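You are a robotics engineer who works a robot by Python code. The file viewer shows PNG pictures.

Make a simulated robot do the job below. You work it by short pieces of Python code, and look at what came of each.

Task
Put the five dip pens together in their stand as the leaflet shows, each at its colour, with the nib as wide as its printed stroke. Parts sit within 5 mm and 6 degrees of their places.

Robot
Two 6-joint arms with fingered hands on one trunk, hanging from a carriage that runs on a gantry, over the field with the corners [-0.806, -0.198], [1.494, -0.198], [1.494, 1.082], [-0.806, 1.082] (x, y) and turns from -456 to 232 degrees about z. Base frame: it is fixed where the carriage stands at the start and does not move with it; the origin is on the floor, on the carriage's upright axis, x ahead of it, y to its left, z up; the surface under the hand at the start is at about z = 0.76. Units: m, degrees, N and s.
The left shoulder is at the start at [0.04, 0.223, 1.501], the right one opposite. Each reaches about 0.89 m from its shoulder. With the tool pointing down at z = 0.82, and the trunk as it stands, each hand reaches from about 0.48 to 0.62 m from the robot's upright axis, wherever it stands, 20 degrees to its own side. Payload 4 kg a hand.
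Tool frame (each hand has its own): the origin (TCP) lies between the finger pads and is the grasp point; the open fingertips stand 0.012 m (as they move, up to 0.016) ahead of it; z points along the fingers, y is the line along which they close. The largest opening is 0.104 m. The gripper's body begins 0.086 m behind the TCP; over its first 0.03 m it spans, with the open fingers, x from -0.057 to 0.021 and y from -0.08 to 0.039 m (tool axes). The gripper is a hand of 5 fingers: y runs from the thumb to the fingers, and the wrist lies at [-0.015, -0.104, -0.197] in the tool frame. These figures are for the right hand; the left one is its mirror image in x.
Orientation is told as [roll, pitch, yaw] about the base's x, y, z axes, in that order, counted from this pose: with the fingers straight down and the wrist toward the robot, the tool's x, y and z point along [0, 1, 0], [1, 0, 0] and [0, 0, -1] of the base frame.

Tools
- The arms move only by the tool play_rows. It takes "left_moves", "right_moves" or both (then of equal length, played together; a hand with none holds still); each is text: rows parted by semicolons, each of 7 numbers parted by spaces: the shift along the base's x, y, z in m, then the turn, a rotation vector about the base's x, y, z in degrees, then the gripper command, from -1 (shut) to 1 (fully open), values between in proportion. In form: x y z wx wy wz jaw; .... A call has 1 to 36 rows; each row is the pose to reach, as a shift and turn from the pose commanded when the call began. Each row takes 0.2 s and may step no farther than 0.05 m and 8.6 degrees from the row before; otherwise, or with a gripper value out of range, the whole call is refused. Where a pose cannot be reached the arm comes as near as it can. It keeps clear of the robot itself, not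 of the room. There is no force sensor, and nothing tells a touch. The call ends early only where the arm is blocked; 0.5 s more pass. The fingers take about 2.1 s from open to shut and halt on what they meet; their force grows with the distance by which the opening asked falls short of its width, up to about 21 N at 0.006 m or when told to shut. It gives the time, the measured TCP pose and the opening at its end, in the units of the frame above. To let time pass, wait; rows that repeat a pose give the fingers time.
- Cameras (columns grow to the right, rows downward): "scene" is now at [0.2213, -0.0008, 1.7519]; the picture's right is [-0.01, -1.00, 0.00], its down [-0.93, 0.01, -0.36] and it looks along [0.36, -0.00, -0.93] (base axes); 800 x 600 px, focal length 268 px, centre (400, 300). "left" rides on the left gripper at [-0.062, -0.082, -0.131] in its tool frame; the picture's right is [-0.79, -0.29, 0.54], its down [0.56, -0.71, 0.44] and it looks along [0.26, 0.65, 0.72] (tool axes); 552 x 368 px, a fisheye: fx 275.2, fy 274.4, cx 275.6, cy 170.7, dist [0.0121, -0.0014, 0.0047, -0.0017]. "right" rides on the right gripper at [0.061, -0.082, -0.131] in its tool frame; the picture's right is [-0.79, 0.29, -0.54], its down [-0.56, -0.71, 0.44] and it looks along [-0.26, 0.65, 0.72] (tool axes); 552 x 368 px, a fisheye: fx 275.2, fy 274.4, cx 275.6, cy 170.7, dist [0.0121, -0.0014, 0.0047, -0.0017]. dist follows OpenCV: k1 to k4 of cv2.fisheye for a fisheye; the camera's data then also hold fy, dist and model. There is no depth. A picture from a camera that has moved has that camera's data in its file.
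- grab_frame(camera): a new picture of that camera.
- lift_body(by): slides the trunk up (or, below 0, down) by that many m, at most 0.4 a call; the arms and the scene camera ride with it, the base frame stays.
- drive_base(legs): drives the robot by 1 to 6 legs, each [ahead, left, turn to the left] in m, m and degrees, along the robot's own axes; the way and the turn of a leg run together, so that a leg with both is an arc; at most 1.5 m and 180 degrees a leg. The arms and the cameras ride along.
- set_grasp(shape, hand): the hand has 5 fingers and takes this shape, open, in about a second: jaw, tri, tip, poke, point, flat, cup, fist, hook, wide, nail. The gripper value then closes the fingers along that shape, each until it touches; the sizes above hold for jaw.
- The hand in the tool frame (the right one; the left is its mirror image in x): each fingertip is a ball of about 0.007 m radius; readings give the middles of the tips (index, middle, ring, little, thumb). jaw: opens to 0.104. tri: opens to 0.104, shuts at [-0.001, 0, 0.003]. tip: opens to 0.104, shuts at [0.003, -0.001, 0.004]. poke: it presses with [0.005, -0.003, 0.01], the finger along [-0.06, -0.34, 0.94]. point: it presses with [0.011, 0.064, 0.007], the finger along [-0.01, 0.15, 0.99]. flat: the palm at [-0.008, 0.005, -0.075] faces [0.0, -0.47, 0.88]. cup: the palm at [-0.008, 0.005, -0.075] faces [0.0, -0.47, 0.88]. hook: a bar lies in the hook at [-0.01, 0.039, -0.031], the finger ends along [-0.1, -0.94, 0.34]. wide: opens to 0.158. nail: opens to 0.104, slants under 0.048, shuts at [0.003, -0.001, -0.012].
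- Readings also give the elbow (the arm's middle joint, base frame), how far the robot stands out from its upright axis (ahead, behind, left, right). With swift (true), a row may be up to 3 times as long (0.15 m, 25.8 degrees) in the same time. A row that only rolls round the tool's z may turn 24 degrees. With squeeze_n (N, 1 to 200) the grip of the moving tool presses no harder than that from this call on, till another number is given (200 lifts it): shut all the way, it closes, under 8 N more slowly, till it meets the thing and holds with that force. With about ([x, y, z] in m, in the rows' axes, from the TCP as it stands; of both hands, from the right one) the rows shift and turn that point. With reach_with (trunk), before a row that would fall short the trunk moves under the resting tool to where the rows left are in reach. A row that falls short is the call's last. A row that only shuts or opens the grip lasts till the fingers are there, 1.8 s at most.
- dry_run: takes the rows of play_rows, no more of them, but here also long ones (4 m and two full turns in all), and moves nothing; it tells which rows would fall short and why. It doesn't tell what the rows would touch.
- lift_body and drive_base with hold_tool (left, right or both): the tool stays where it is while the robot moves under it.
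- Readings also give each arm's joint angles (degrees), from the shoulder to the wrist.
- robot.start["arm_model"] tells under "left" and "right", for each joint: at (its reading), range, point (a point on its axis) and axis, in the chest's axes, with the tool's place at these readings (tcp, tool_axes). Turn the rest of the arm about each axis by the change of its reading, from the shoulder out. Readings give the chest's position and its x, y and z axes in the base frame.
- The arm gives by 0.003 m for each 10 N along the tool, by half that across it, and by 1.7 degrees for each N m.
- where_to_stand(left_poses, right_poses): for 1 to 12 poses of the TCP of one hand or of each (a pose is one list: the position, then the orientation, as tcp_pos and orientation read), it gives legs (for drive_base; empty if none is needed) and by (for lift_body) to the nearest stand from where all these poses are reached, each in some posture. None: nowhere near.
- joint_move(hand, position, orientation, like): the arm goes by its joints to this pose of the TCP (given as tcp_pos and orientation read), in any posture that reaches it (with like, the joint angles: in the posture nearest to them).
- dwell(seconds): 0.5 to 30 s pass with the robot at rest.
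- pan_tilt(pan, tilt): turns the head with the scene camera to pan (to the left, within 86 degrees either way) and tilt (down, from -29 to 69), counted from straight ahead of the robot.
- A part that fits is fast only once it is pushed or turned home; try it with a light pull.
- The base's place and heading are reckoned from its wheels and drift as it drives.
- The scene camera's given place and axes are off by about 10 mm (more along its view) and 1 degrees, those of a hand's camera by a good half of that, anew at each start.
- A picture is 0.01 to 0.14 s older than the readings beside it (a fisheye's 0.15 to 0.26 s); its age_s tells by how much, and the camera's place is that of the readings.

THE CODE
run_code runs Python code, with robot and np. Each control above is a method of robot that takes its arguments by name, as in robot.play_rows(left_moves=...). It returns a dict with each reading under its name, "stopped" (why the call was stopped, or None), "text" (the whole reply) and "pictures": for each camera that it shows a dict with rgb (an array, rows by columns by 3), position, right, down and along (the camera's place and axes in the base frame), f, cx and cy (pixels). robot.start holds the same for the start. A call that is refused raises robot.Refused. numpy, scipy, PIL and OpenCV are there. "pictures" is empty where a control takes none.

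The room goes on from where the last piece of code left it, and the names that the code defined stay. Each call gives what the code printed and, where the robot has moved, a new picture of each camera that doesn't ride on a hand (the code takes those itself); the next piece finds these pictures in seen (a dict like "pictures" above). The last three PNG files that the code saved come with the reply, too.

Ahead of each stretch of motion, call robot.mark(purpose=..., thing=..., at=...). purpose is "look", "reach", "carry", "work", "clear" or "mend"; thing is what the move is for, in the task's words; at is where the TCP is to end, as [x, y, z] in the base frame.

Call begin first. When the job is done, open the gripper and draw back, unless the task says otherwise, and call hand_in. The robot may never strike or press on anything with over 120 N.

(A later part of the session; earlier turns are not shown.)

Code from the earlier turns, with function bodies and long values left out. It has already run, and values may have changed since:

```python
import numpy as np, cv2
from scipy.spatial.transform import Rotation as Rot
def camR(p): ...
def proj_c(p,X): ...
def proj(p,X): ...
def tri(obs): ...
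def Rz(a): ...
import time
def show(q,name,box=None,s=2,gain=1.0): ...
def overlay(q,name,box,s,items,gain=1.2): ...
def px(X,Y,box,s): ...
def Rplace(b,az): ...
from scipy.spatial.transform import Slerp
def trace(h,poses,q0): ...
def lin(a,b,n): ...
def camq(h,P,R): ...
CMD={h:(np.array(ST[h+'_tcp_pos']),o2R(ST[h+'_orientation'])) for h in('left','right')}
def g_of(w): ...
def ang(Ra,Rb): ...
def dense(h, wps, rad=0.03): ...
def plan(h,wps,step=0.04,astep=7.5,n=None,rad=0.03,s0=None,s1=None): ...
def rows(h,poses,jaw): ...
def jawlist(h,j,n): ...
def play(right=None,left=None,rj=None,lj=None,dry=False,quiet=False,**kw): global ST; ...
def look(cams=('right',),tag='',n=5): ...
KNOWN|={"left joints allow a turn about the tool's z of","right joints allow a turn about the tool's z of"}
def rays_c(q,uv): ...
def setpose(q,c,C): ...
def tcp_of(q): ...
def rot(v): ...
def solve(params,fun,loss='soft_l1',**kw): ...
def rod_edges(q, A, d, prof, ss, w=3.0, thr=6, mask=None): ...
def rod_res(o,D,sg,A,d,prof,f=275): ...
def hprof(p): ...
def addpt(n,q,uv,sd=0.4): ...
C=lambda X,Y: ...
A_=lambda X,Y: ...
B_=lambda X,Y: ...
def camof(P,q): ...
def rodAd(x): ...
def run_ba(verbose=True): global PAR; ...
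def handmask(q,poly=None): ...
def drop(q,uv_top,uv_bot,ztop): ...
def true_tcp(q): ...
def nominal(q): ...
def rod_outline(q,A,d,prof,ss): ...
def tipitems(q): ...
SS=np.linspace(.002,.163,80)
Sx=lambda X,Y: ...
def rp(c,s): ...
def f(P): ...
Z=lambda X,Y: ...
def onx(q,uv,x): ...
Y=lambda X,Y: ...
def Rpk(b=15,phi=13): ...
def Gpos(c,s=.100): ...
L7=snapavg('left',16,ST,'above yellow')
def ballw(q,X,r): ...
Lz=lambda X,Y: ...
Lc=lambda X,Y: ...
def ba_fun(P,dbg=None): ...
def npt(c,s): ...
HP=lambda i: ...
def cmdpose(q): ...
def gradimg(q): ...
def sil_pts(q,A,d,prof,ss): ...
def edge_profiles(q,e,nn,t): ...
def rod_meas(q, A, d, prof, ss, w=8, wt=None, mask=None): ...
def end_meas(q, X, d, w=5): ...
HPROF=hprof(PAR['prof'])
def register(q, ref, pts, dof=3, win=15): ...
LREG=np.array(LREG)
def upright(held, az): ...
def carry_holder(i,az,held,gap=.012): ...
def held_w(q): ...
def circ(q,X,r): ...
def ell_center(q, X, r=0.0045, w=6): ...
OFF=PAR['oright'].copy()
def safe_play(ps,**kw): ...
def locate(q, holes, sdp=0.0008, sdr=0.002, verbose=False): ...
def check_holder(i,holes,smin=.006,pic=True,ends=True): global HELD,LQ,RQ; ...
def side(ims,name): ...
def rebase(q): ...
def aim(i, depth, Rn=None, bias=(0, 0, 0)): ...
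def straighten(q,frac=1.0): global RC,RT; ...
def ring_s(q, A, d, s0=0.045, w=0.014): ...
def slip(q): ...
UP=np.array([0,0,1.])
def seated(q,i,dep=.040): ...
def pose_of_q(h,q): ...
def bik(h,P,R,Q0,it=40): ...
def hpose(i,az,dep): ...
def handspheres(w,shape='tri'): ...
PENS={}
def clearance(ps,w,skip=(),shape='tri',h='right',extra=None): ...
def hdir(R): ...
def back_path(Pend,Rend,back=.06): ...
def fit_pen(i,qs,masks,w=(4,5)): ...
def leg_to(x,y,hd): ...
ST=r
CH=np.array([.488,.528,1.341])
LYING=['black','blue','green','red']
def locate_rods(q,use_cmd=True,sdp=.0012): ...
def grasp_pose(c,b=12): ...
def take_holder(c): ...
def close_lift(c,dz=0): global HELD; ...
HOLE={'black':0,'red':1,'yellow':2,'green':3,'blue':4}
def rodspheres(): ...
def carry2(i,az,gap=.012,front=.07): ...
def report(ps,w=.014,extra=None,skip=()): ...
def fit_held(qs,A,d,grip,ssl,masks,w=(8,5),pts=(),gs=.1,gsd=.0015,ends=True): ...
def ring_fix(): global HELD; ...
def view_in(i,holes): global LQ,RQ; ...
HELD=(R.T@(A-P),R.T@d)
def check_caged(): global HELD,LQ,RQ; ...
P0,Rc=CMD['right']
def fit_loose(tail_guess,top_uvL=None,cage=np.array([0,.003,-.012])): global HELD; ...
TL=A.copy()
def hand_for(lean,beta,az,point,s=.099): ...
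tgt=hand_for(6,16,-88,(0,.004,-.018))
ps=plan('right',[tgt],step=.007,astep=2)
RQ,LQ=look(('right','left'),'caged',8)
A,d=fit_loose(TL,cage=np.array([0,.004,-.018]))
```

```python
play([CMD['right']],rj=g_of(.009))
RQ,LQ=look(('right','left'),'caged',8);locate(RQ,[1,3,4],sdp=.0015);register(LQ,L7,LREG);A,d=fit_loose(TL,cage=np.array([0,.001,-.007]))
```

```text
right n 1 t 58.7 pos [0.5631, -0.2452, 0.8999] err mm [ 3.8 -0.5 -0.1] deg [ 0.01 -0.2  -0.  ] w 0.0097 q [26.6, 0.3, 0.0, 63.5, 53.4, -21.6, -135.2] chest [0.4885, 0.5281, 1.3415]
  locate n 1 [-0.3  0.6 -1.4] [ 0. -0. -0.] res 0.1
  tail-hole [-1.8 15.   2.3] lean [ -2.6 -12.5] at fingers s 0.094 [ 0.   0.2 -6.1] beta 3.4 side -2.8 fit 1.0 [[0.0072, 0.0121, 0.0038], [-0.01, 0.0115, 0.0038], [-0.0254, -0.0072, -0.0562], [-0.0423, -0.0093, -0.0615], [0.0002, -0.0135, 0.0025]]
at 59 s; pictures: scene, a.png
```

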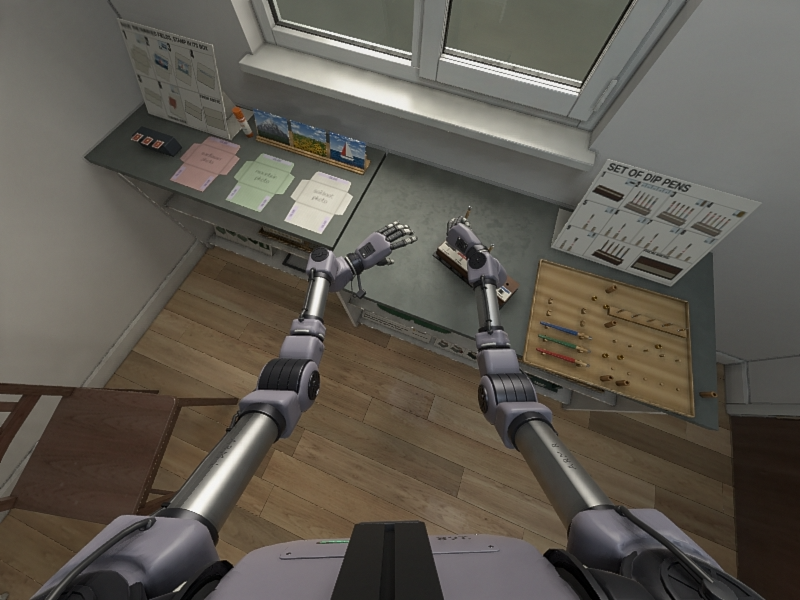

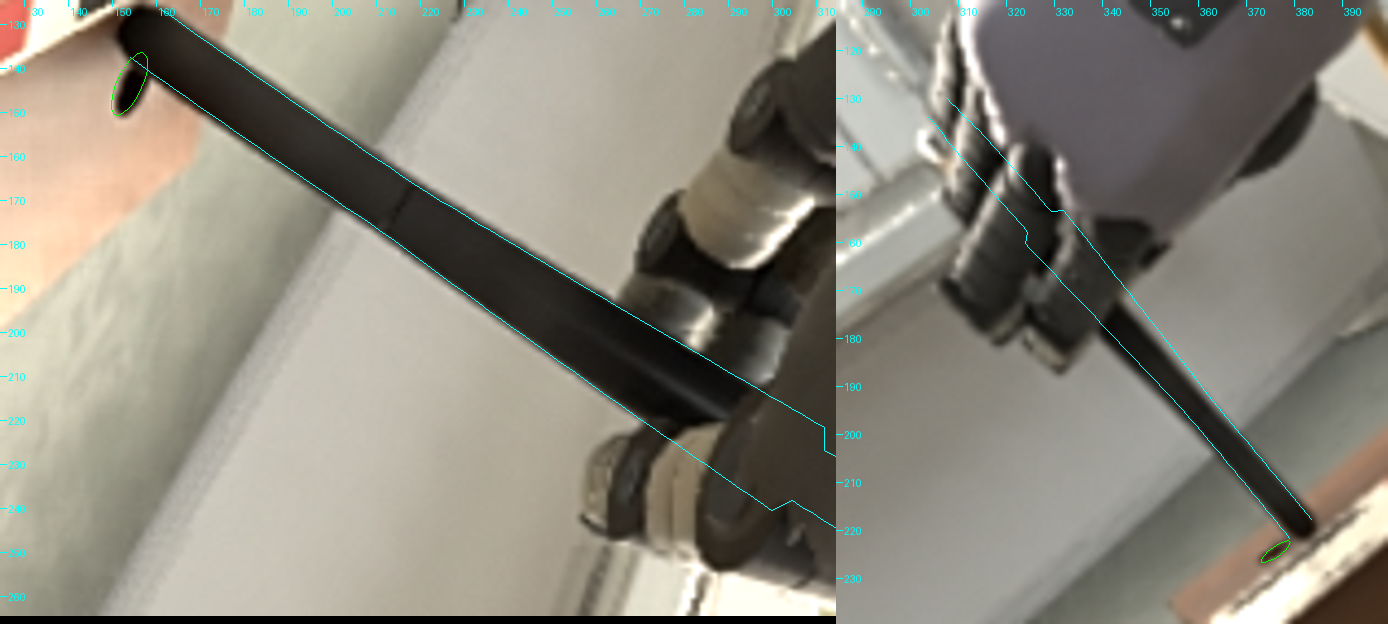

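```python
top=px(925-836,148,(285,110),4.8)
A,d,E,sd,rs=fit_held([RQ,LQ],TL.copy(),d,None,[np.arange(.006,.08,.001),np.arange(.006,.06,.002)],[None,None],w=(6,4),ends=False,pts=[(LQ,.161,top)]*3)
P,R=RQ['T'];HELD=(R.T@(A-P),R.T@d);s0=-HELD[0][0]/HELD[1][0];V=HELD[0]+s0*HELD[1];print((A-HP(0))*1000,np.degrees(d[:2]),s0,V*1000,np.degrees(HELD[1]))
rebase(RQ);b=np.radians(9);want=R@-np.array([np.cos(b),0,np.sin(b)]);Q=rot(np.cross(want,d));Vm=HELD[0]+(s0+.01)*HELD[1]
Rn=Q@CMD['right'][1];Pn=P+R@Vm-Q@R@Vm-OFF;print(ang(Q,np.eye(3)),Pn-CMD['right'][0])
ps=plan('right',[(Pn,Rn)],step=.006,astep=2.5);report(ps);safe_play(ps)
play([CMD['right']],rj=-1,squeeze_n=10)
RQ,LQ=look(('right','left'),'repinched',8);locate(RQ,[1,3,4],sdp=.0015);register(LQ,L7,LREG);A,d=fit_loose(TL,cage=np.array([0,0,-.002]))
```

```text
[-3.0713 17.3099  0.3492] [  0.3357 -16.2919] 0.09612024639612704 [ 0.      3.5847 -1.3736] [-57.2886  -0.0324   0.5179]
9.477806812588348 [-0.0001  0.0016  0.0004]
n 6 pens 37.0 left hand 87 margin 21.0 sv 3.7 maxdq 5.0 end [  28.   -0.   65.   38.  -29. -115.]
right n 6 t 60.2 pos [0.5614, -0.2432, 0.899] err mm [ 2.5 -0.7  0. ] deg [ 0.02 -0.05  0.08] w 0.0095 q [28.4, -0.5, 0.0, 64.4, 38.3, -29.6, -115.6] chest [0.4884, 0.5282, 1.3415]
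right n 1 t 60.9 pos [0.5615, -0.2435, 0.8992] err mm [ 2.6 -1.   0.2] deg [ 0.02 -0.05  0.08] w 0.0002 q [28.4, -0.5, 0.0, 64.3, 38.3, -29.5, -115.6] chest [0.4885, 0.5281, 1.3415]
  locate n 1 [ 0.2 -0.9  1.3] [-0.  0.  0.] res 0.1
  tail-hole [-3.2 16.8  1.7] lean [  0.3 -12.4] at fingers s 0.097 [ 0.   3.4 -7.1] beta 13.0 side -0.0 fit 0.75 [[0.0061, 0.0081, 0.004], [-0.0096, 0.005, 0.0048], [-0.0254, -0.0072, -0.0562], [-0.0423, -0.0093, -0.0615], [0.0004, -0.0057, 0.0035]]
at 61 s; pictures: scene, a.png
```

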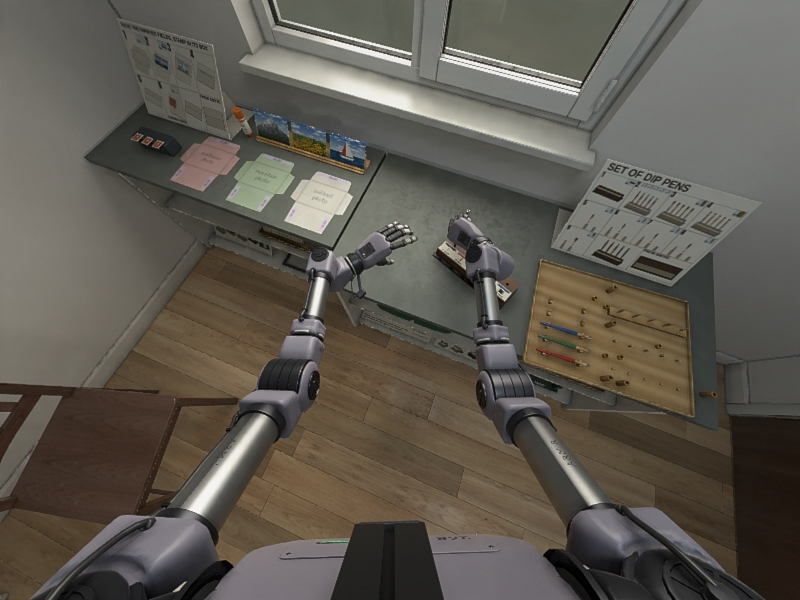

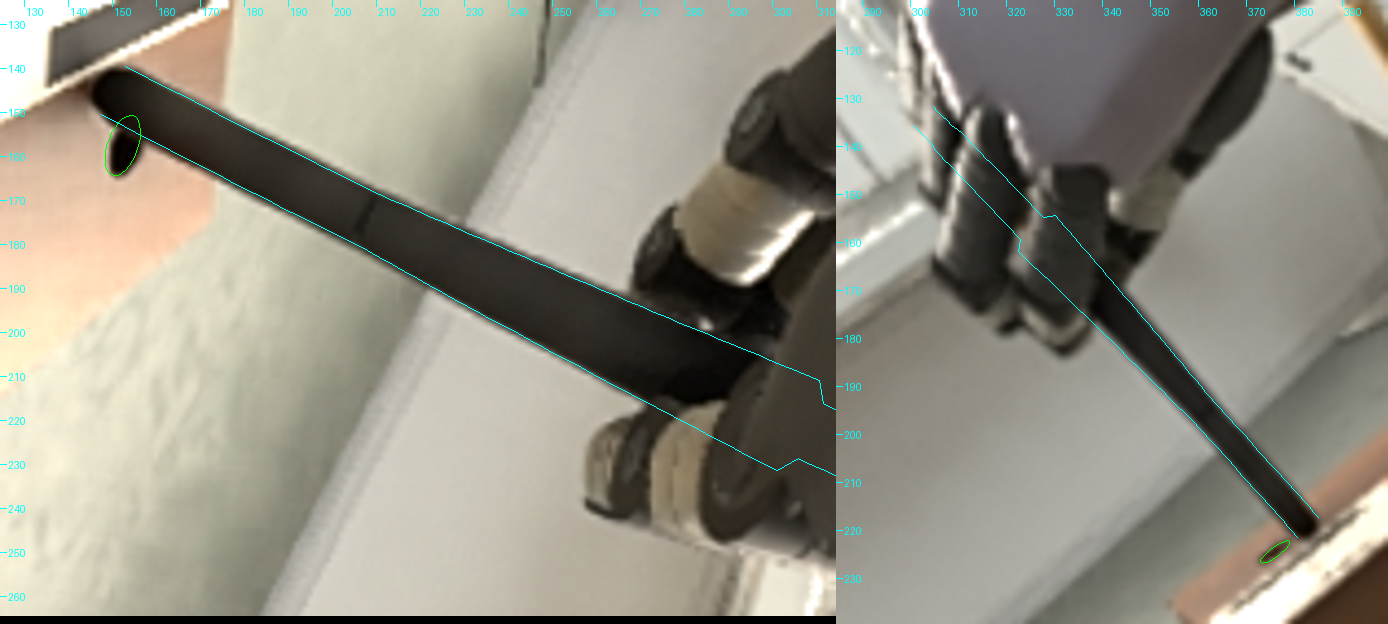

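```python
P0,Rc=CMD['right']
safe_play([(P0+[0,0,z],Rc) for z in(.002,.005,.008)])
RQ,LQ=look(('right','left'),'repinched',8);locate(RQ,[1,3,4],sdp=.0015);register(LQ,L7,LREG);A,d=fit_loose(TL+[0,0,.005],cage=np.array([0,.003,-.007]))
```

```text
right n 3 t 62.0 pos [0.5627, -0.2446, 0.9084] err mm [ 3.8 -2.1  1.4] deg [ 0.02 -0.05  0.08] w 0.0002 q [28.4, -0.6, 0.0, 65.5, 36.9, -30.4, -114.1] chest [0.4885, 0.528, 1.3415]
  locate n 1 [ 0.6 -0.2  0.5] [-0. -0. -0.] res 0.0
  tail-hole [-15.9  18.7  10.3] lean [ 4.  -7.9] at fingers s 0.099 [  0.   -2.9 -16.8] beta 17.4 side 3.8 fit 1.09 [[0.0061, 0.0081, 0.004], [-0.0095, 0.0027, 0.0035], [-0.0255, -0.0072, -0.0629], [-0.0412, -0.0092, -0.068], [0.0003, -0.0034, 0.0016]]
at 62 s; pictures: scene, a.png
```

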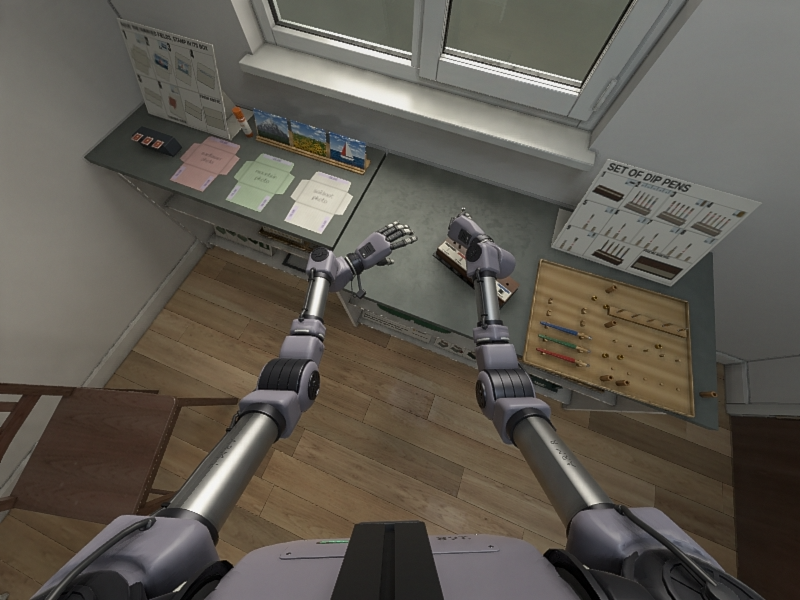

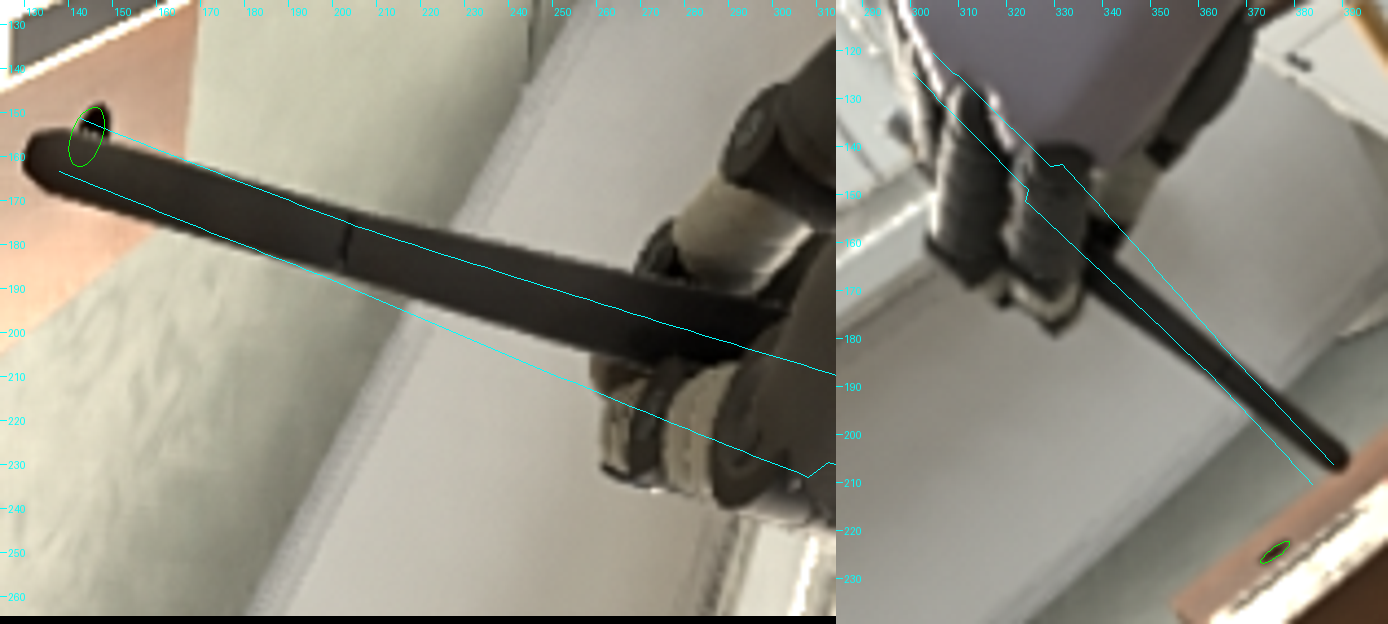

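```python
def refit(A,d,pic=True,w=(4,3)):
    global HELD
    P,R=RQ['T']
    A,d,E,sd,rs=fit_held([RQ,LQ],A,d,None,[np.arange(.006,.075,.001),np.arange(.006,.07,.002)],[None,None],w=w,ends=False)
    s_,v=ring_s(RQ,A,d,w=.007);A=A+(s_-.0448)*d;HELD=(R.T@(A-P),R.T@d);s0=-HELD[0][0]/HELD[1][0]
    print('  tail-hole',((A-HP(TH))*1000).round(1),'lean',np.degrees(np.arcsin(d[:2])).round(1),'at fingers s',s0.round(3),((HELD[0]+s0*HELD[1])*1000).round(1),'beta',np.degrees(np.arctan2(-HELD[1][2],-HELD[1][0])).round(1),'side',np.degrees(HELD[1][1]).round(1),'fit',round(rs,2),'ring',round(float(v),2))
    if pic:
        it=lambda q:[(l,'cyan') for l in rod_outline(q,A,d,HPROF,SS)]+[(circ(q,HP(TH),.005),'lime')];c=proj(LQ,HP(TH)+[0,0,.05])[0].astype(int)
        side([overlay(RQ,None,(110,115,315,260),4.1,it(RQ),1.8),overlay(LQ,None,(c[0]-60,c[1]-70,c[0]+55,c[1]+55),4.8,it(LQ),1.6)],'a.png')
    return A,d
TH=0
Xt,e1=tri([(RQ,136.4,161),(LQ,388.9,205.3)]);Xr,e2=tri([(RQ,203.4,180.9),(LQ,365.5,187)]);print(Xt,Xr,np.linalg.norm(Xr-Xt),e1,e2)
d=Xr-Xt;d/=np.linalg.norm(d);A,d=refit(Xt-.004*d,d)
time.sleep(1.5);RQ,LQ=look(('right','left'),'repinched',8);locate(RQ,[1,3,4],sdp=.0015);register(LQ,L7,LREG);A,d=refit(A,d)
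```

```text
[ 0.5437 -0.2113  0.8199] [ 0.5525 -0.2192  0.8596] 0.04145198029545938 [array([-0.3, -0.2]), array([-0.1, -0.1])] [array([-2.2, -0.9]), array([-0.8, -0.7])]
  tail-hole [-21.4  21.3  11.3] lean [ 12.7 -10.3] at fingers s 0.1 [  0.    6.6 -14.6] beta 14.5 side 12.3 fit 0.77 ring -1.44
  locate n 1 [ 0.6 -0.2  0.5] [-0. -0. -0.] res 0.0
  tail-hole [-21.5  21.2  11.3] lean [ 12.7 -10.3] at fingers s 0.1 [  0.    6.6 -14.6] beta 14.5 side 12.3 fit 0.77 ring -1.42
at 62 s; pictures: a.png
```

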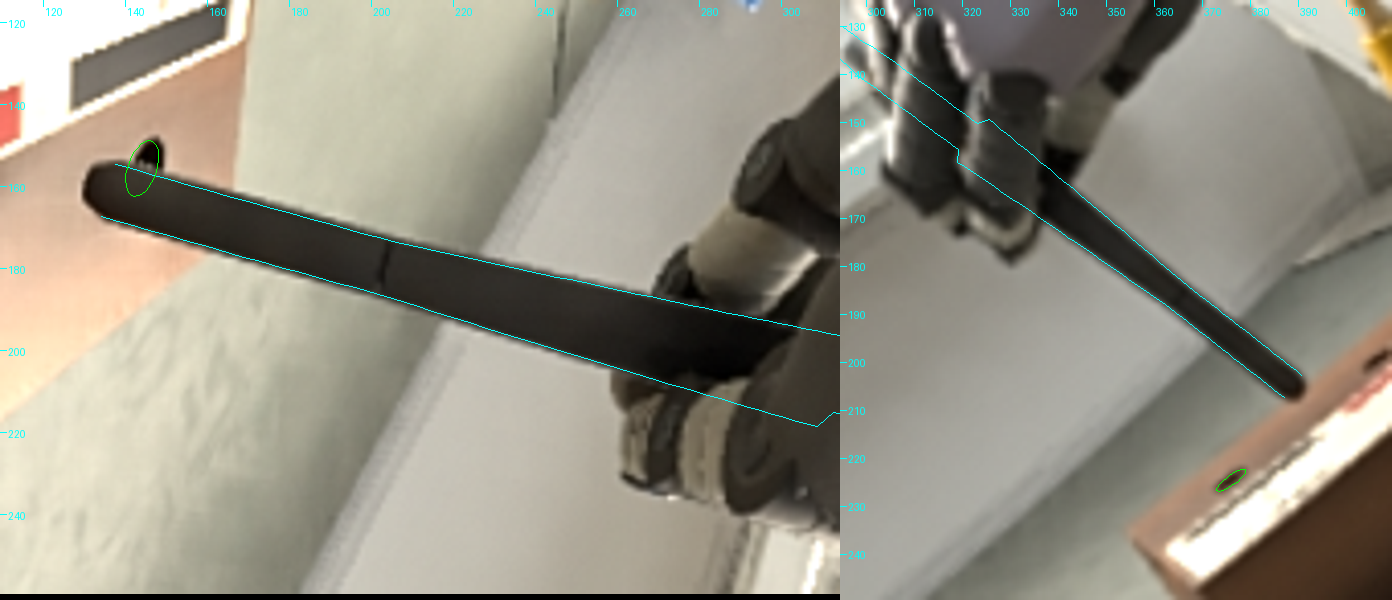

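```python
rebase(RQ);straighten(RQ)
def about_tail(target,n):
    P0,R0_=CMD['right'];P1,R1_=target;t0=P0+R0_@HELD[0];t1=P1+R1_@HELD[0];sl=Slerp([0,1],Rot.from_matrix([R0_,R1_]));out=[]
    for t in np.linspace(0,1,n+1)[1:]:
        u=t*t*(3-2*t);R=sl(u).as_matrix();out.append((t0+(t1-t0)*u-R@HELD[0],R))
    return out
ps=about_tail(aim(0,-.005),8);report(ps+[aim(0,.02),aim(0,.04)],w=.004)
safe_play(ps)
def relook(holes,pic=True,w=(5,3)):
    global RQ,LQ
    RQ,LQ=look(('right','left'),'holder',8);locate(RQ,holes,sdp=.0015);register(LQ,L7,LREG);return refit(*held_w(RQ),pic=pic,w=w)
A,d=relook([0,1,3,4]);print(ST['right_fingertips'])
```

```text
n 10 pens 25.0 left hand 89 margin -56.0 sv 1.9 maxdq 17.0 end [  33.    8.   40.  118.  -28. -172.]
right n 8 t 64.2 pos [0.5622, -0.2475, 0.9089] err mm [ 1.7 -0.2  2.3] deg [0.03 0.13 0.12] w 0.0002 q [27.3, 5.4, 0.0, 60.8, 88.5, -22.7, -156.2] chest [0.4885, 0.5282, 1.3415]
  locate n 2 [-0.  -1.6 -0.3] [0.   0.04 0.01] res 0.4
  tail-hole [-1.3  2.8  4.7] lean [ 0.2 -1.8] at fingers s 0.1 [  0.    5.5 -16.3] beta 12.9 side 12.1 fit 0.72 ring -1.46
[[0.0061, 0.0081, 0.004], [-0.0095, 0.0027, 0.0035], [-0.0262, -0.0042, -0.0659], [-0.0433, -0.0069, -0.071], [0.0003, -0.0034, 0.0016]]
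at 64 s; pictures: scene, a.png
```

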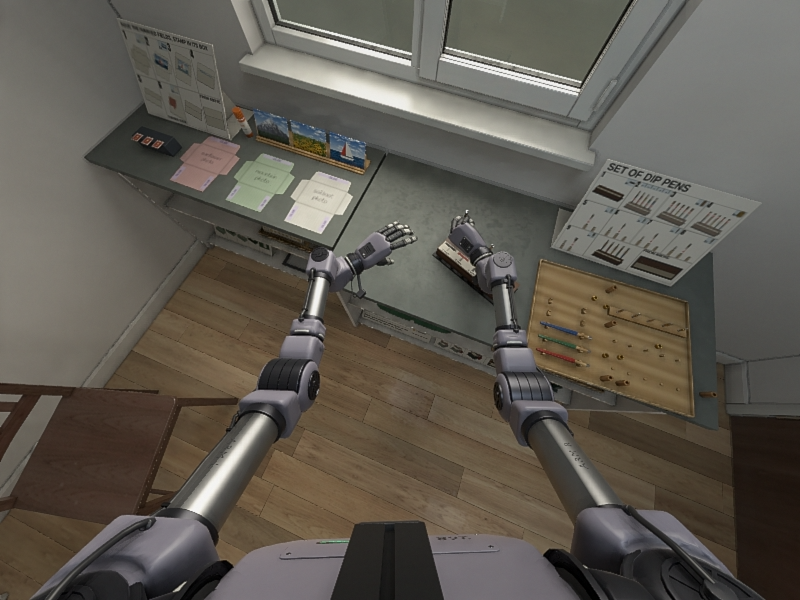

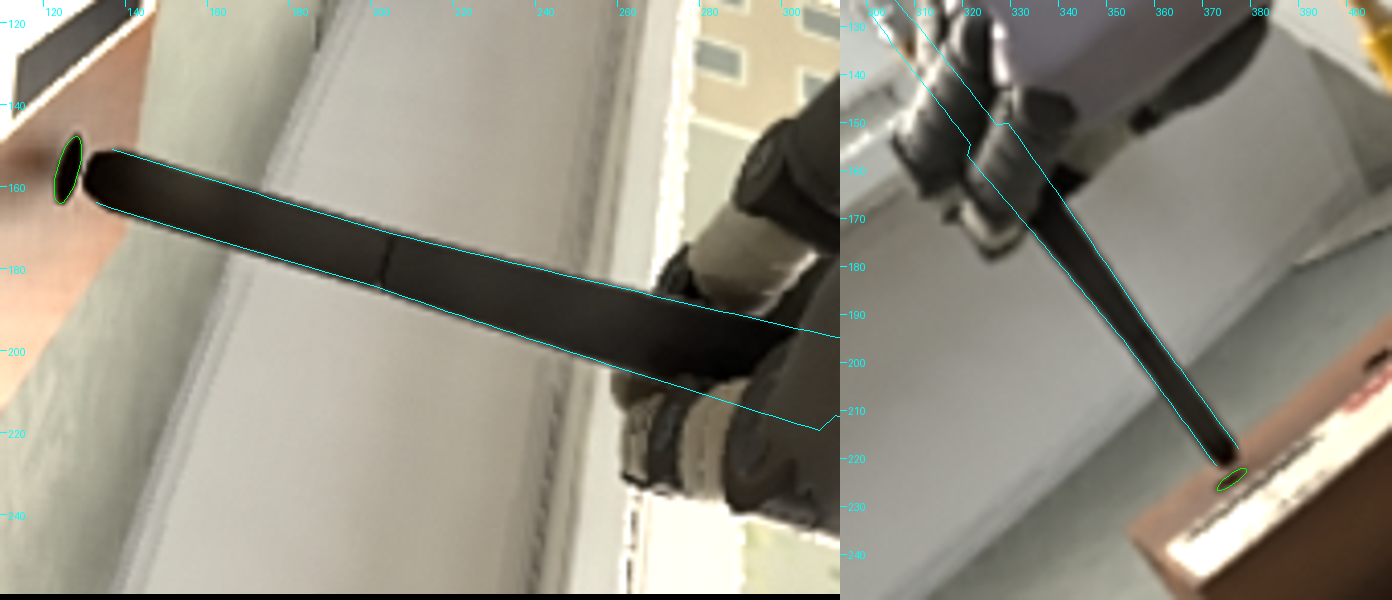

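```python
def nudge(A,i,z,n=2):
    P0,Rc=CMD['right'];dl=HP(i)+[0,0,z]-A;return [(P0+np.r_[dl[:2]*min(1,(k+1)/max(1,n-1)),dl[2]*(k+1)/n],Rc) for k in range(n)]
safe_play(nudge(A,0,.0025));A,d=relook([0,1,3,4])
```

```text
right n 2 t 64.8 pos [0.564, -0.2509, 0.9055] err mm [ 2.2 -0.8  1.1] deg [0.04 0.03 0.12] w 0.0002 q [28.5, 5.6, 0.0, 58.6, 91.2, -22.8, -159.1] chest [0.4885, 0.528, 1.3415]
  locate n 1 [-1.  -0.6  0.5] [-0.    0.01  0.01] res 0.0
  tail-hole [-0.7  0.8  3.3] lean [ 0.1 -1.8] at fingers s 0.1 [  0.    5.6 -16.1] beta 12.9 side 12.1 fit 0.75 ring -1.52
at 65 s; pictures: scene, a.png
```

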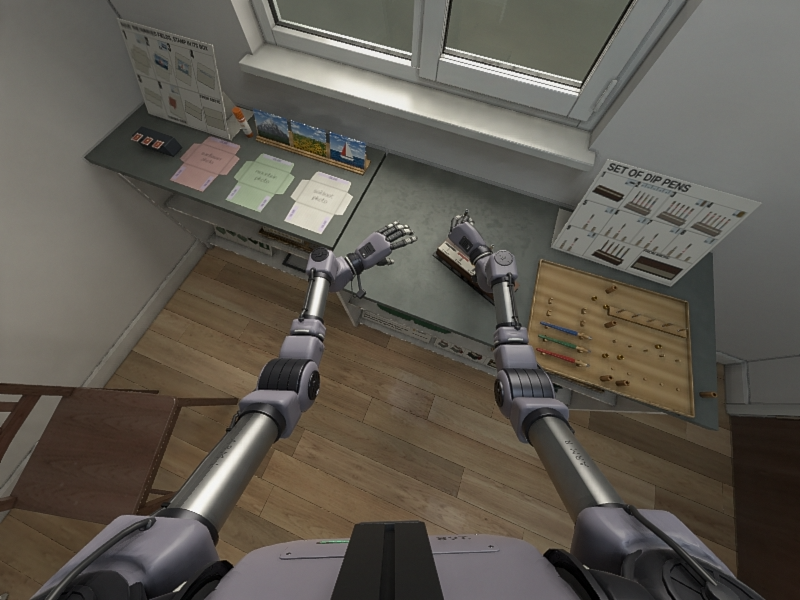

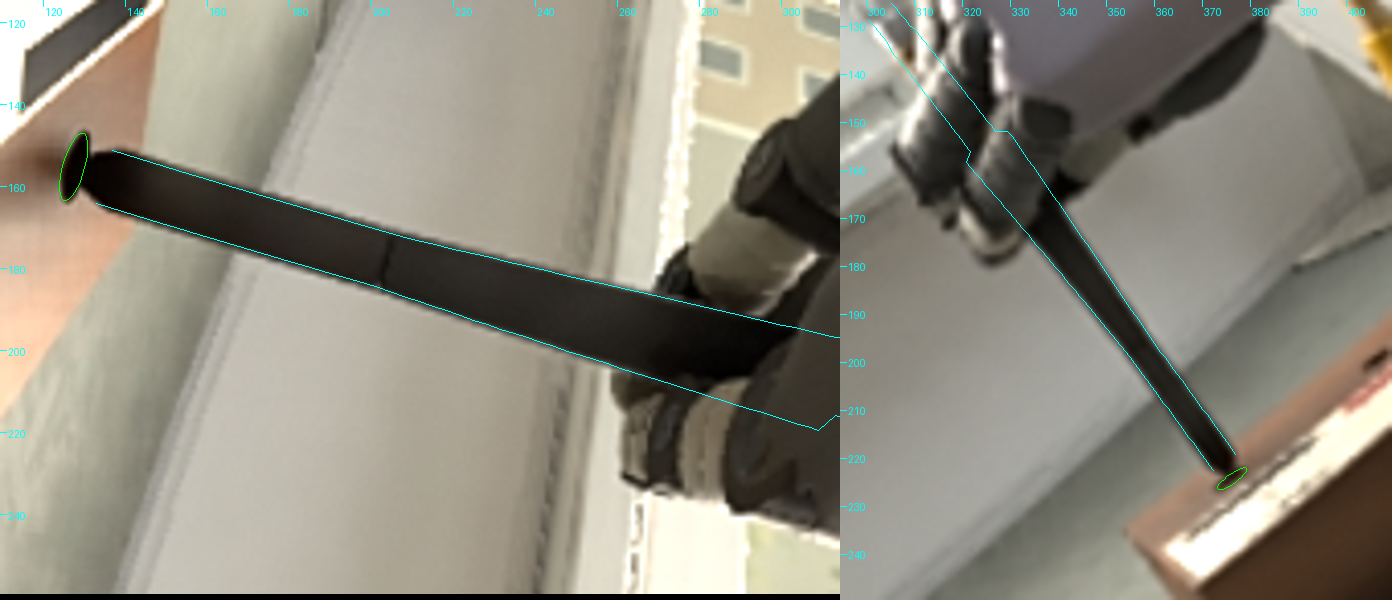

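```python
P0,Rc=CMD['right'];dl=HP(0)-A
safe_play([(P0+np.r_[dl[:2]*.8,z],Rc) for z in(-.001,-.004,-.007,-.009)]);A,d=relook([1,3,4])
```

```text
right n 4 t 66.1 pos [0.5647, -0.2511, 0.8978] err mm [ 2.3 -0.4  2.4] deg [0.04 0.03 0.12] w 0.0002 q [29.4, 6.0, 0.0, 55.4, 96.9, -23.4, -164.9] chest [0.4884, 0.5281, 1.3415]
  locate n 1 [-0.6 -0.4  0.3] [-0.    0.01  0.  ] res 0.0
  tail-hole [ 0.5  0.1 -5.8] lean [ 0.2 -1.9] at fingers s 0.1 [  0.    6.  -15.5] beta 12.7 side 12.2 fit 0.78 ring -1.5
at 66 s; pictures: scene, a.png
```

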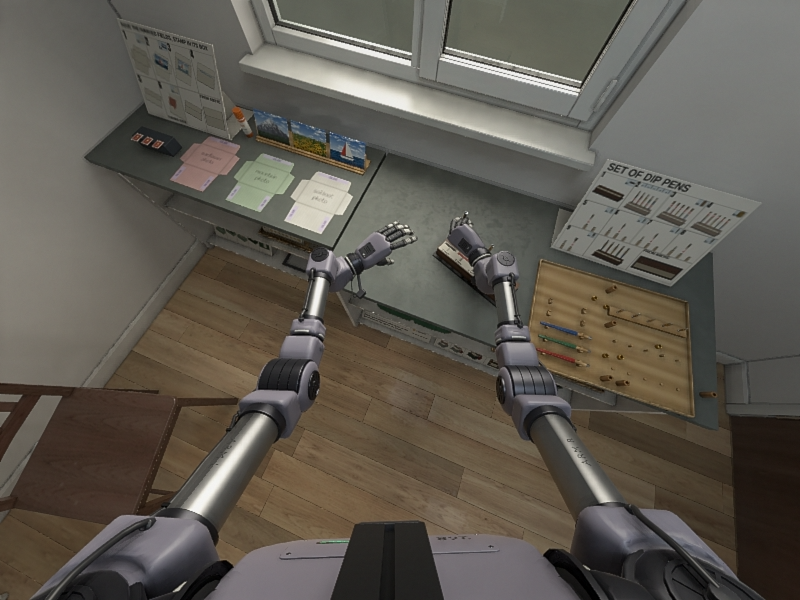

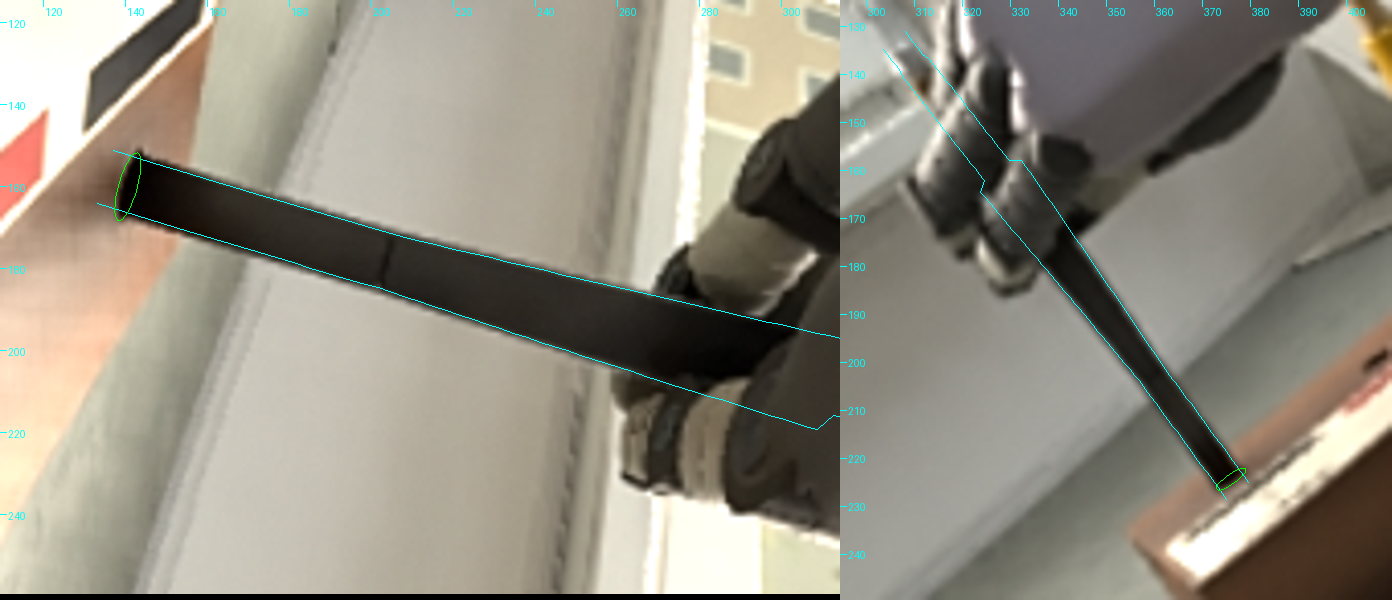

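```python
rebase(RQ);straighten(RQ);RT0,RC0=RT,RC
for dy in(-14,-10,-6,0,6):
    ps=[];Rs=CMD['right'][1];Rt=RQ['T'][1]
    for t in np.linspace(0,1,7)[1:]:
        Q=Rz(dy*t)@Slerp([0,1],Rot.from_matrix([np.eye(3),RC0@Rs.T]))(t).as_matrix();ps.append((HP(0)-[0,0,.006+.018*t]-Q@Rt@HELD[0]-OFF,Q@Rs))
    T=trace('right',ps,ST['right_joint angles']);c=ps[-1][0]+ps[-1][1]@np.array([.064,-.095,-.146]);print(dy,T[-1].round(1),'cam',c,(c-HP(0))[:2]@[.38,.925],clearance(ps,.004).min())
```

```text
-14 [  27.6    4.    53.5  125.4   -9.6 -172.    82.7  -82.7    0.6   -1. ] cam [ 0.5006 -0.077   0.8282] 0.119093454917434 27.0
-10 [  28.4    5.    51.7  121.9  -14.4 -172.    68.9  -68.9    1.1   -1. ] cam [ 0.4899 -0.0819  0.8282] 0.11052393876610343 26.0
-6 [  29.3    6.    50.1  118.   -19.  -172.    54.1  -54.1    1.6   -1. ] cam [ 0.4796 -0.0875  0.8282] 0.10141431705460671 25.0
0 [  31.3    7.6   46.4  115.4  -26.4 -172.    44.5  -44.5    2.1   -1. ] cam [ 0.4649 -0.0972  0.8282] 0.08683493689496503 23.0
6 [  34.7    9.3   40.1  115.2  -34.6 -172.    46.2  -46.2    2.2   -1. ] cam [ 0.4513 -0.1084  0.8282] 0.07130047778237561 14.0
at 66 s; pictures: none, as the robot has not moved
```

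```python
def lift(by):
    global ST,CH,L7,LREG
    z0=ST['trunk travel left (down, up)'][0];r=robot.lift_body(by=by);ST=r;print(r['stopped'],r['chest position'],r['trunk travel left (down, up)'],[l for l in r['text'].split('\n') if l.split(':')[0] not in KNOWN])
    for h in CMD: CMD[h]=(CMD[h][0]+[0,0,by],CMD[h][1]);print(h,((np.array(r[h+'_tcp_pos'])-CMD[h][0])*1000).round(1))
    CH=CH+[0,0,by]
lift(-.02)
RQ,LQ=look(('right','left'),'holder',8);locate(RQ,[1,3,4],sdp=.002);cmdpose(LQ)
def locate_left(q,holes,w=3):
    cmdpose(q);c0,C0=q['position'].copy(),camR(q);obs=[(HP(i),ell_center(q,HP(i),w=w)) for i in holes];obs=[(X,o[0]) for X,o in obs if o is not None]
    f=lambda P:np.concatenate([(proj_c(q,(X-c0-P['x'][:3])@(C0@rot(P['x'][3:])))[0]-uv)/.15 for X,uv in obs]+[P['x'][:3]/.0012,P['x'][3:]/.003])
    P,_,s=solve({'x':np.zeros(6)},f);x=P['x'];setpose(q,c0+x[:3],C0@rot(x[3:]));print('  left',(x[:3]*1000).round(1),np.degrees(x[3:]).round(2),s.fun[:-6].round(1))
locate_left(LQ,[1,3,4]);A,d=refit(*held_w(RQ))
```

```text
None [0.4897, 0.528, 1.3202] [-0.574, 0.226] []
left [-0.3 -0.6 -0.6]
right [3.5 1.2 1.4]
  locate n 1 [-0.   0.3 -1.5] [-0. -0. -0.] res 0.0
  left [-0.3  0.7 -0.8] [-0.09  0.09 -0.63] [  0.2   0.1   1.7   5.3  -2.1 -15.3]
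  tail-hole [ -0.7   1.8 -27.2] lean [ 0.8 -2.5] at fingers s 0.1 [  0.    5.9 -15.8] beta 12.1 side 12.8 fit 0.83 ring -1.64
at 67 s; pictures: scene, a.png
```

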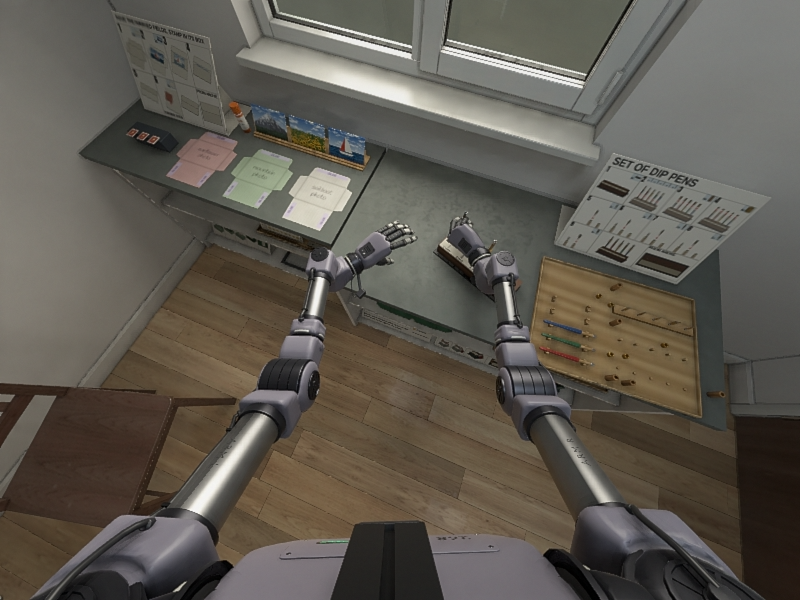

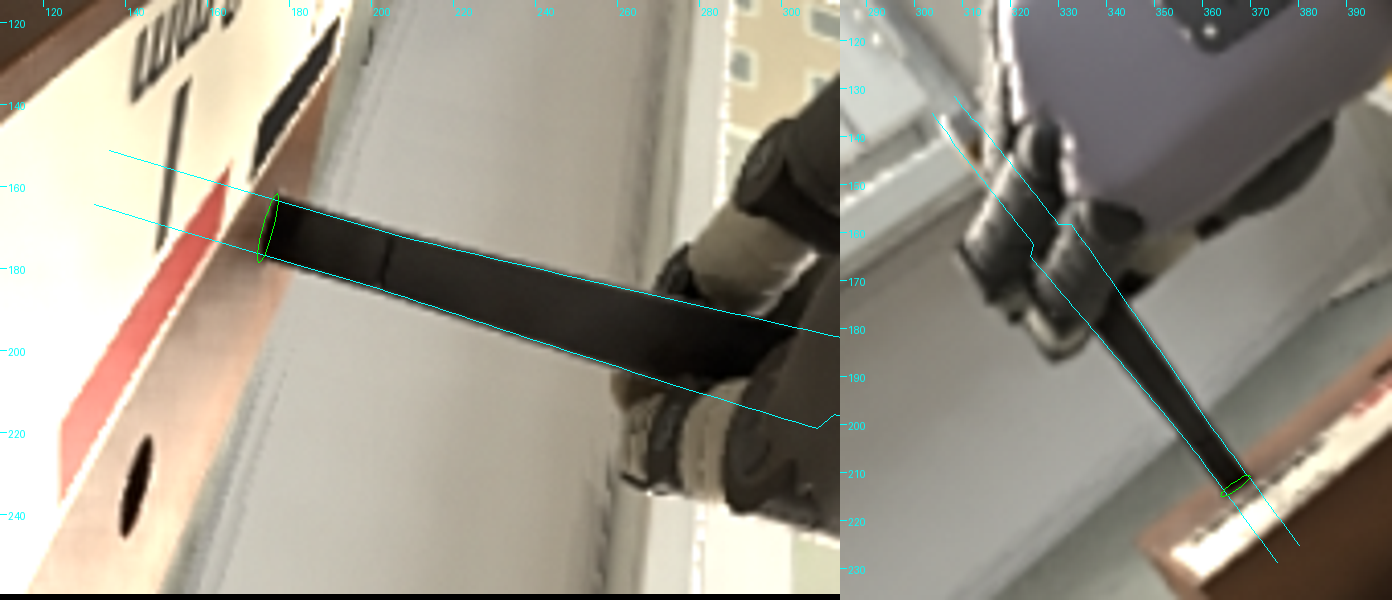

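```python
import inspect
print(robot.start['text'][:10] if 'text' in robot.start else '')
print({k:v for k,v in ST.items() if k not in('pictures','text')})
RQ,LQ,SQ=look(('right','left','scene'),'ctx',6)
show(RQ,'a.png',s=2,gain=1.4);show(LQ,'b.png',s=2,gain=1.3);show(SQ,'c.png',s=1.5)
print(HELD,OFF,PENS,TH,HOLE,LYING)
```

```text
clock: 0.0
{'stopped': None, 'clock': 67.0, 'left_tcp_pos': [0.7096, -0.0824, 0.8822], 'left_orientation': [4.9, -53.3, -129.8], 'left_gripper_width': 0.1037, 'left_shape': 'jaw', 'left_fingertips': [[-0.0113, 0.0572, 0.0031], [0.0106, 0.0597, 0.0038], [0.0308, 0.0586, 0.0009], [0.0548, 0.0559, -0.0178], [0.0006, -0.0584, 0.0024]], 'left_joint angles': [33.4, -5.4, 0.0, 48.2, 91.7, -55.5, -103.3], 'left_elbow': [0.763, 0.3668, 1.051], 'right_tcp_pos': [0.5653, -0.2499, 0.8771], 'right_orientation': [-75.3, -12.2, 3.3], 'right_gripper_width': 0.0002, 'right_shape': 'tri', 'right_fingertips': [[0.0061, 0.0081, 0.004], [-0.0095, 0.0027, 0.0035], [-0.0262, -0.0042, -0.0659], [-0.0433, -0.0069, -0.071], [0.0003, -0.0034, 0.0016]], 'right_joint angles': [29.4, 6.0, 0.0, 55.3, 97.0, -23.3, -165.0], 'right_elbow': [0.3397, 0.2104, 1.0384], 'trunk travel left (down, up)': [-0.574, 0.226], 'robot x, y, heading': [0.488, 0.5272, -67.1], 'stands out': [0.763, 0.094, 0.283, 0.326], 'chest position': [0.4897, 0.528, 1.3202], 'chest axes': [[0.3853, -0.9228, 0.0001], [0.9228, 0.3853, 0.0], [0.0, 0.0001, 1.0]], 'head pan, tilt': [-0.7, 68.8]}
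(array([ 0.0956, -0.0165,  0.0047]), array([-0.9532,  0.2228, -0.2044])) [-0.0006  0.0006  0.0003] {2: np.float64(0.9287907171143053)} 0 {'black': 0, 'red': 1, 'yellow': 2, 'green': 3, 'blue': 4} ['blue', 'green', 'red']
at 67 s; pictures: a.png, b.png, c.png
```

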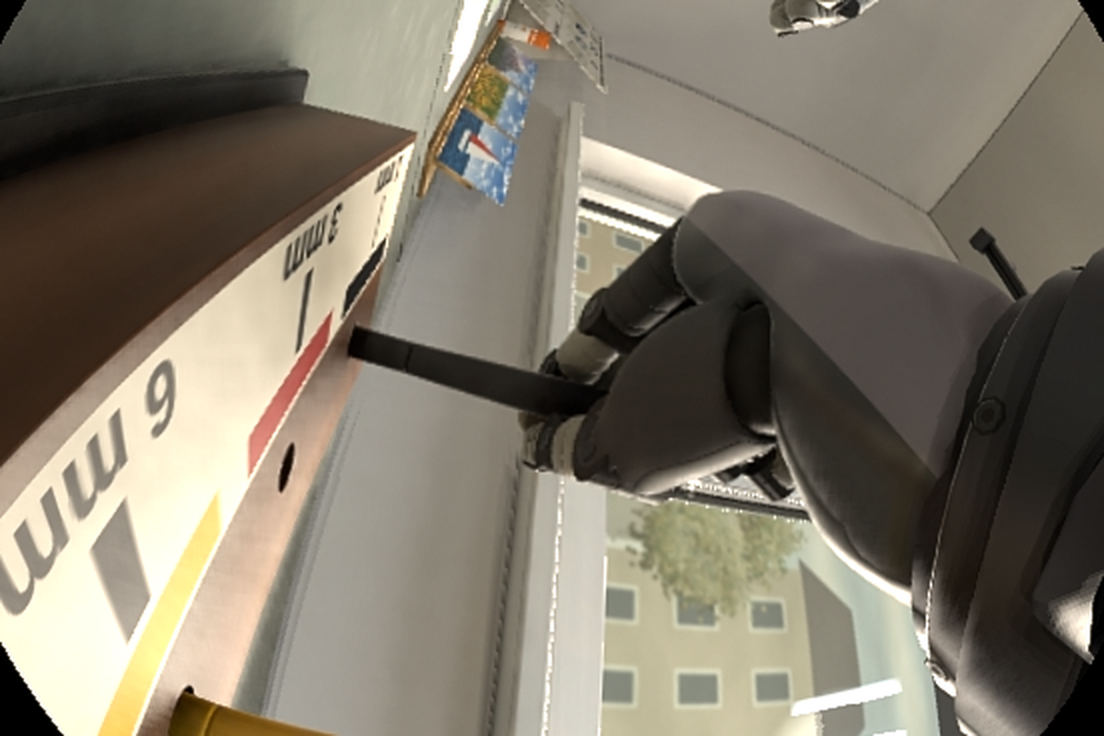

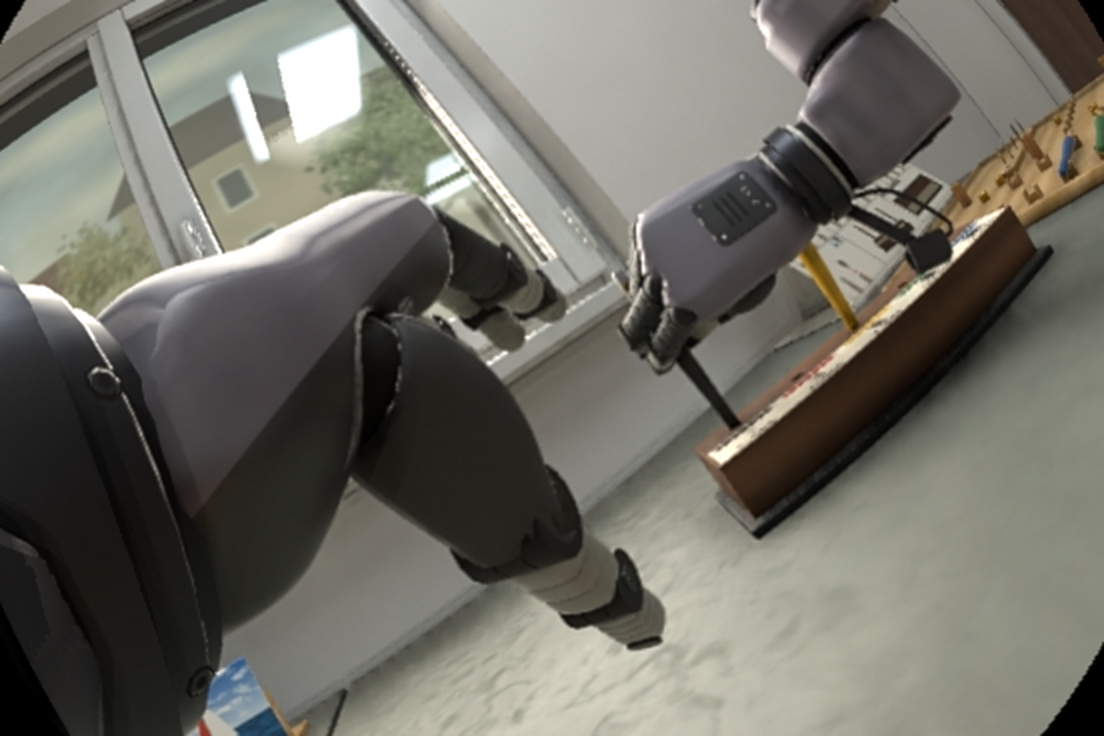

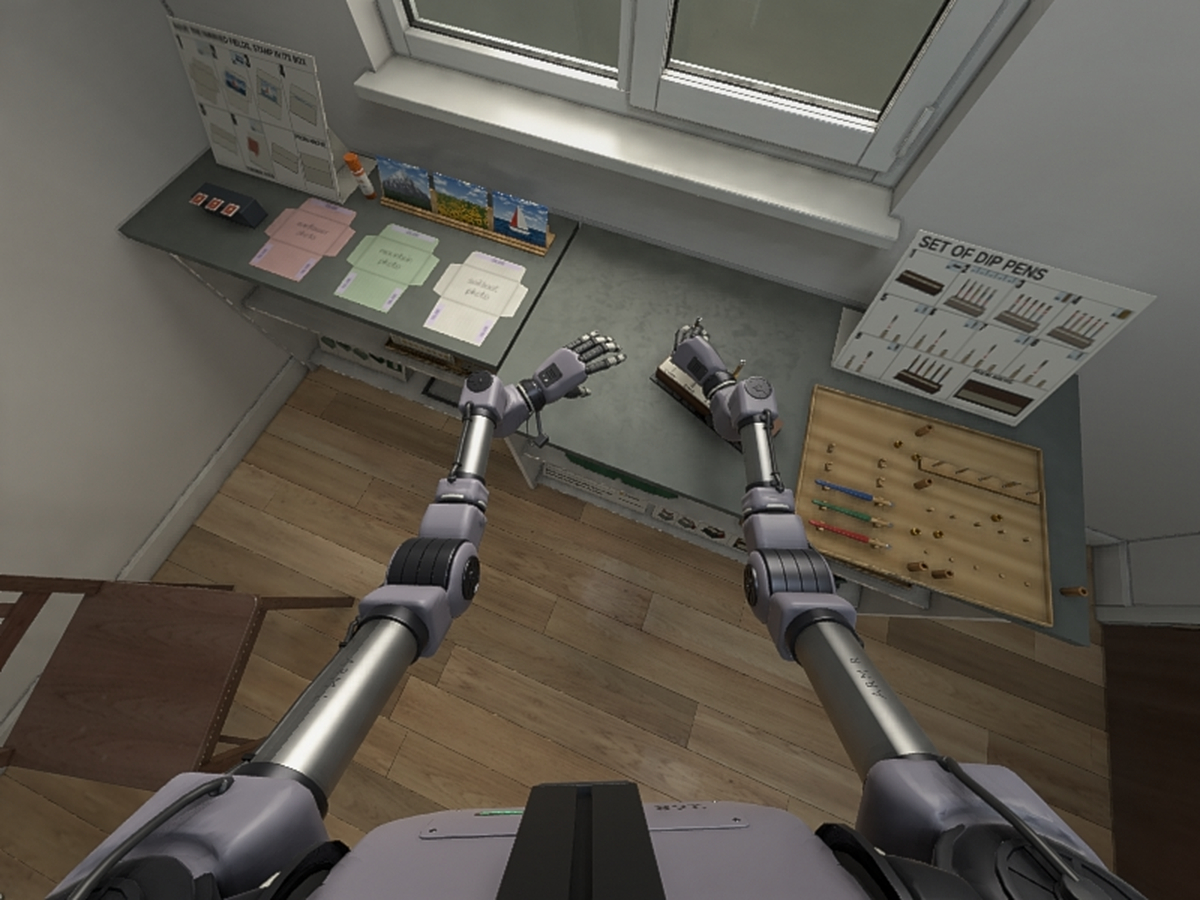

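```python
P0,R0_=CMD['right']
robot.mark(purpose="clear",thing="black pen holder",at=list(P0))
play([(P0,R0_)]*2,rj=g_of(.028))
RQ,LQ=look(('right','left'),'black released',6);locate(RQ,[1],sdp=.002)
c=(715//2,400//2)
side([overlay(RQ,None,(130,120,330,260),4.5,seated(RQ,0),2.2),overlay(LQ,None,(290,120,400,240),5.2,[],1.8)],'a.png')
print(ST['right_fingertips'])
```

```text
right n 2 t 68.8 pos [0.5652, -0.2497, 0.8767] err mm [3.4 1.4 1. ] deg [0.04 0.03 0.12] w 0.0281 q [29.4, 6.0, 0.0, 55.2, 97.0, -23.3, -165.1] chest [0.4897, 0.5281, 1.3202]
  locate n 1 [ 0.1  0.1 -0.4] [-0. -0. -0.] res 0.0
[[0.0068, 0.0213, 0.0038], [-0.0095, 0.0217, 0.0037], [-0.0268, -0.0079, -0.0565], [-0.0427, -0.0104, -0.0619], [-0.0001, -0.0224, 0.0026]]
at 69 s; pictures: scene, a.png
```

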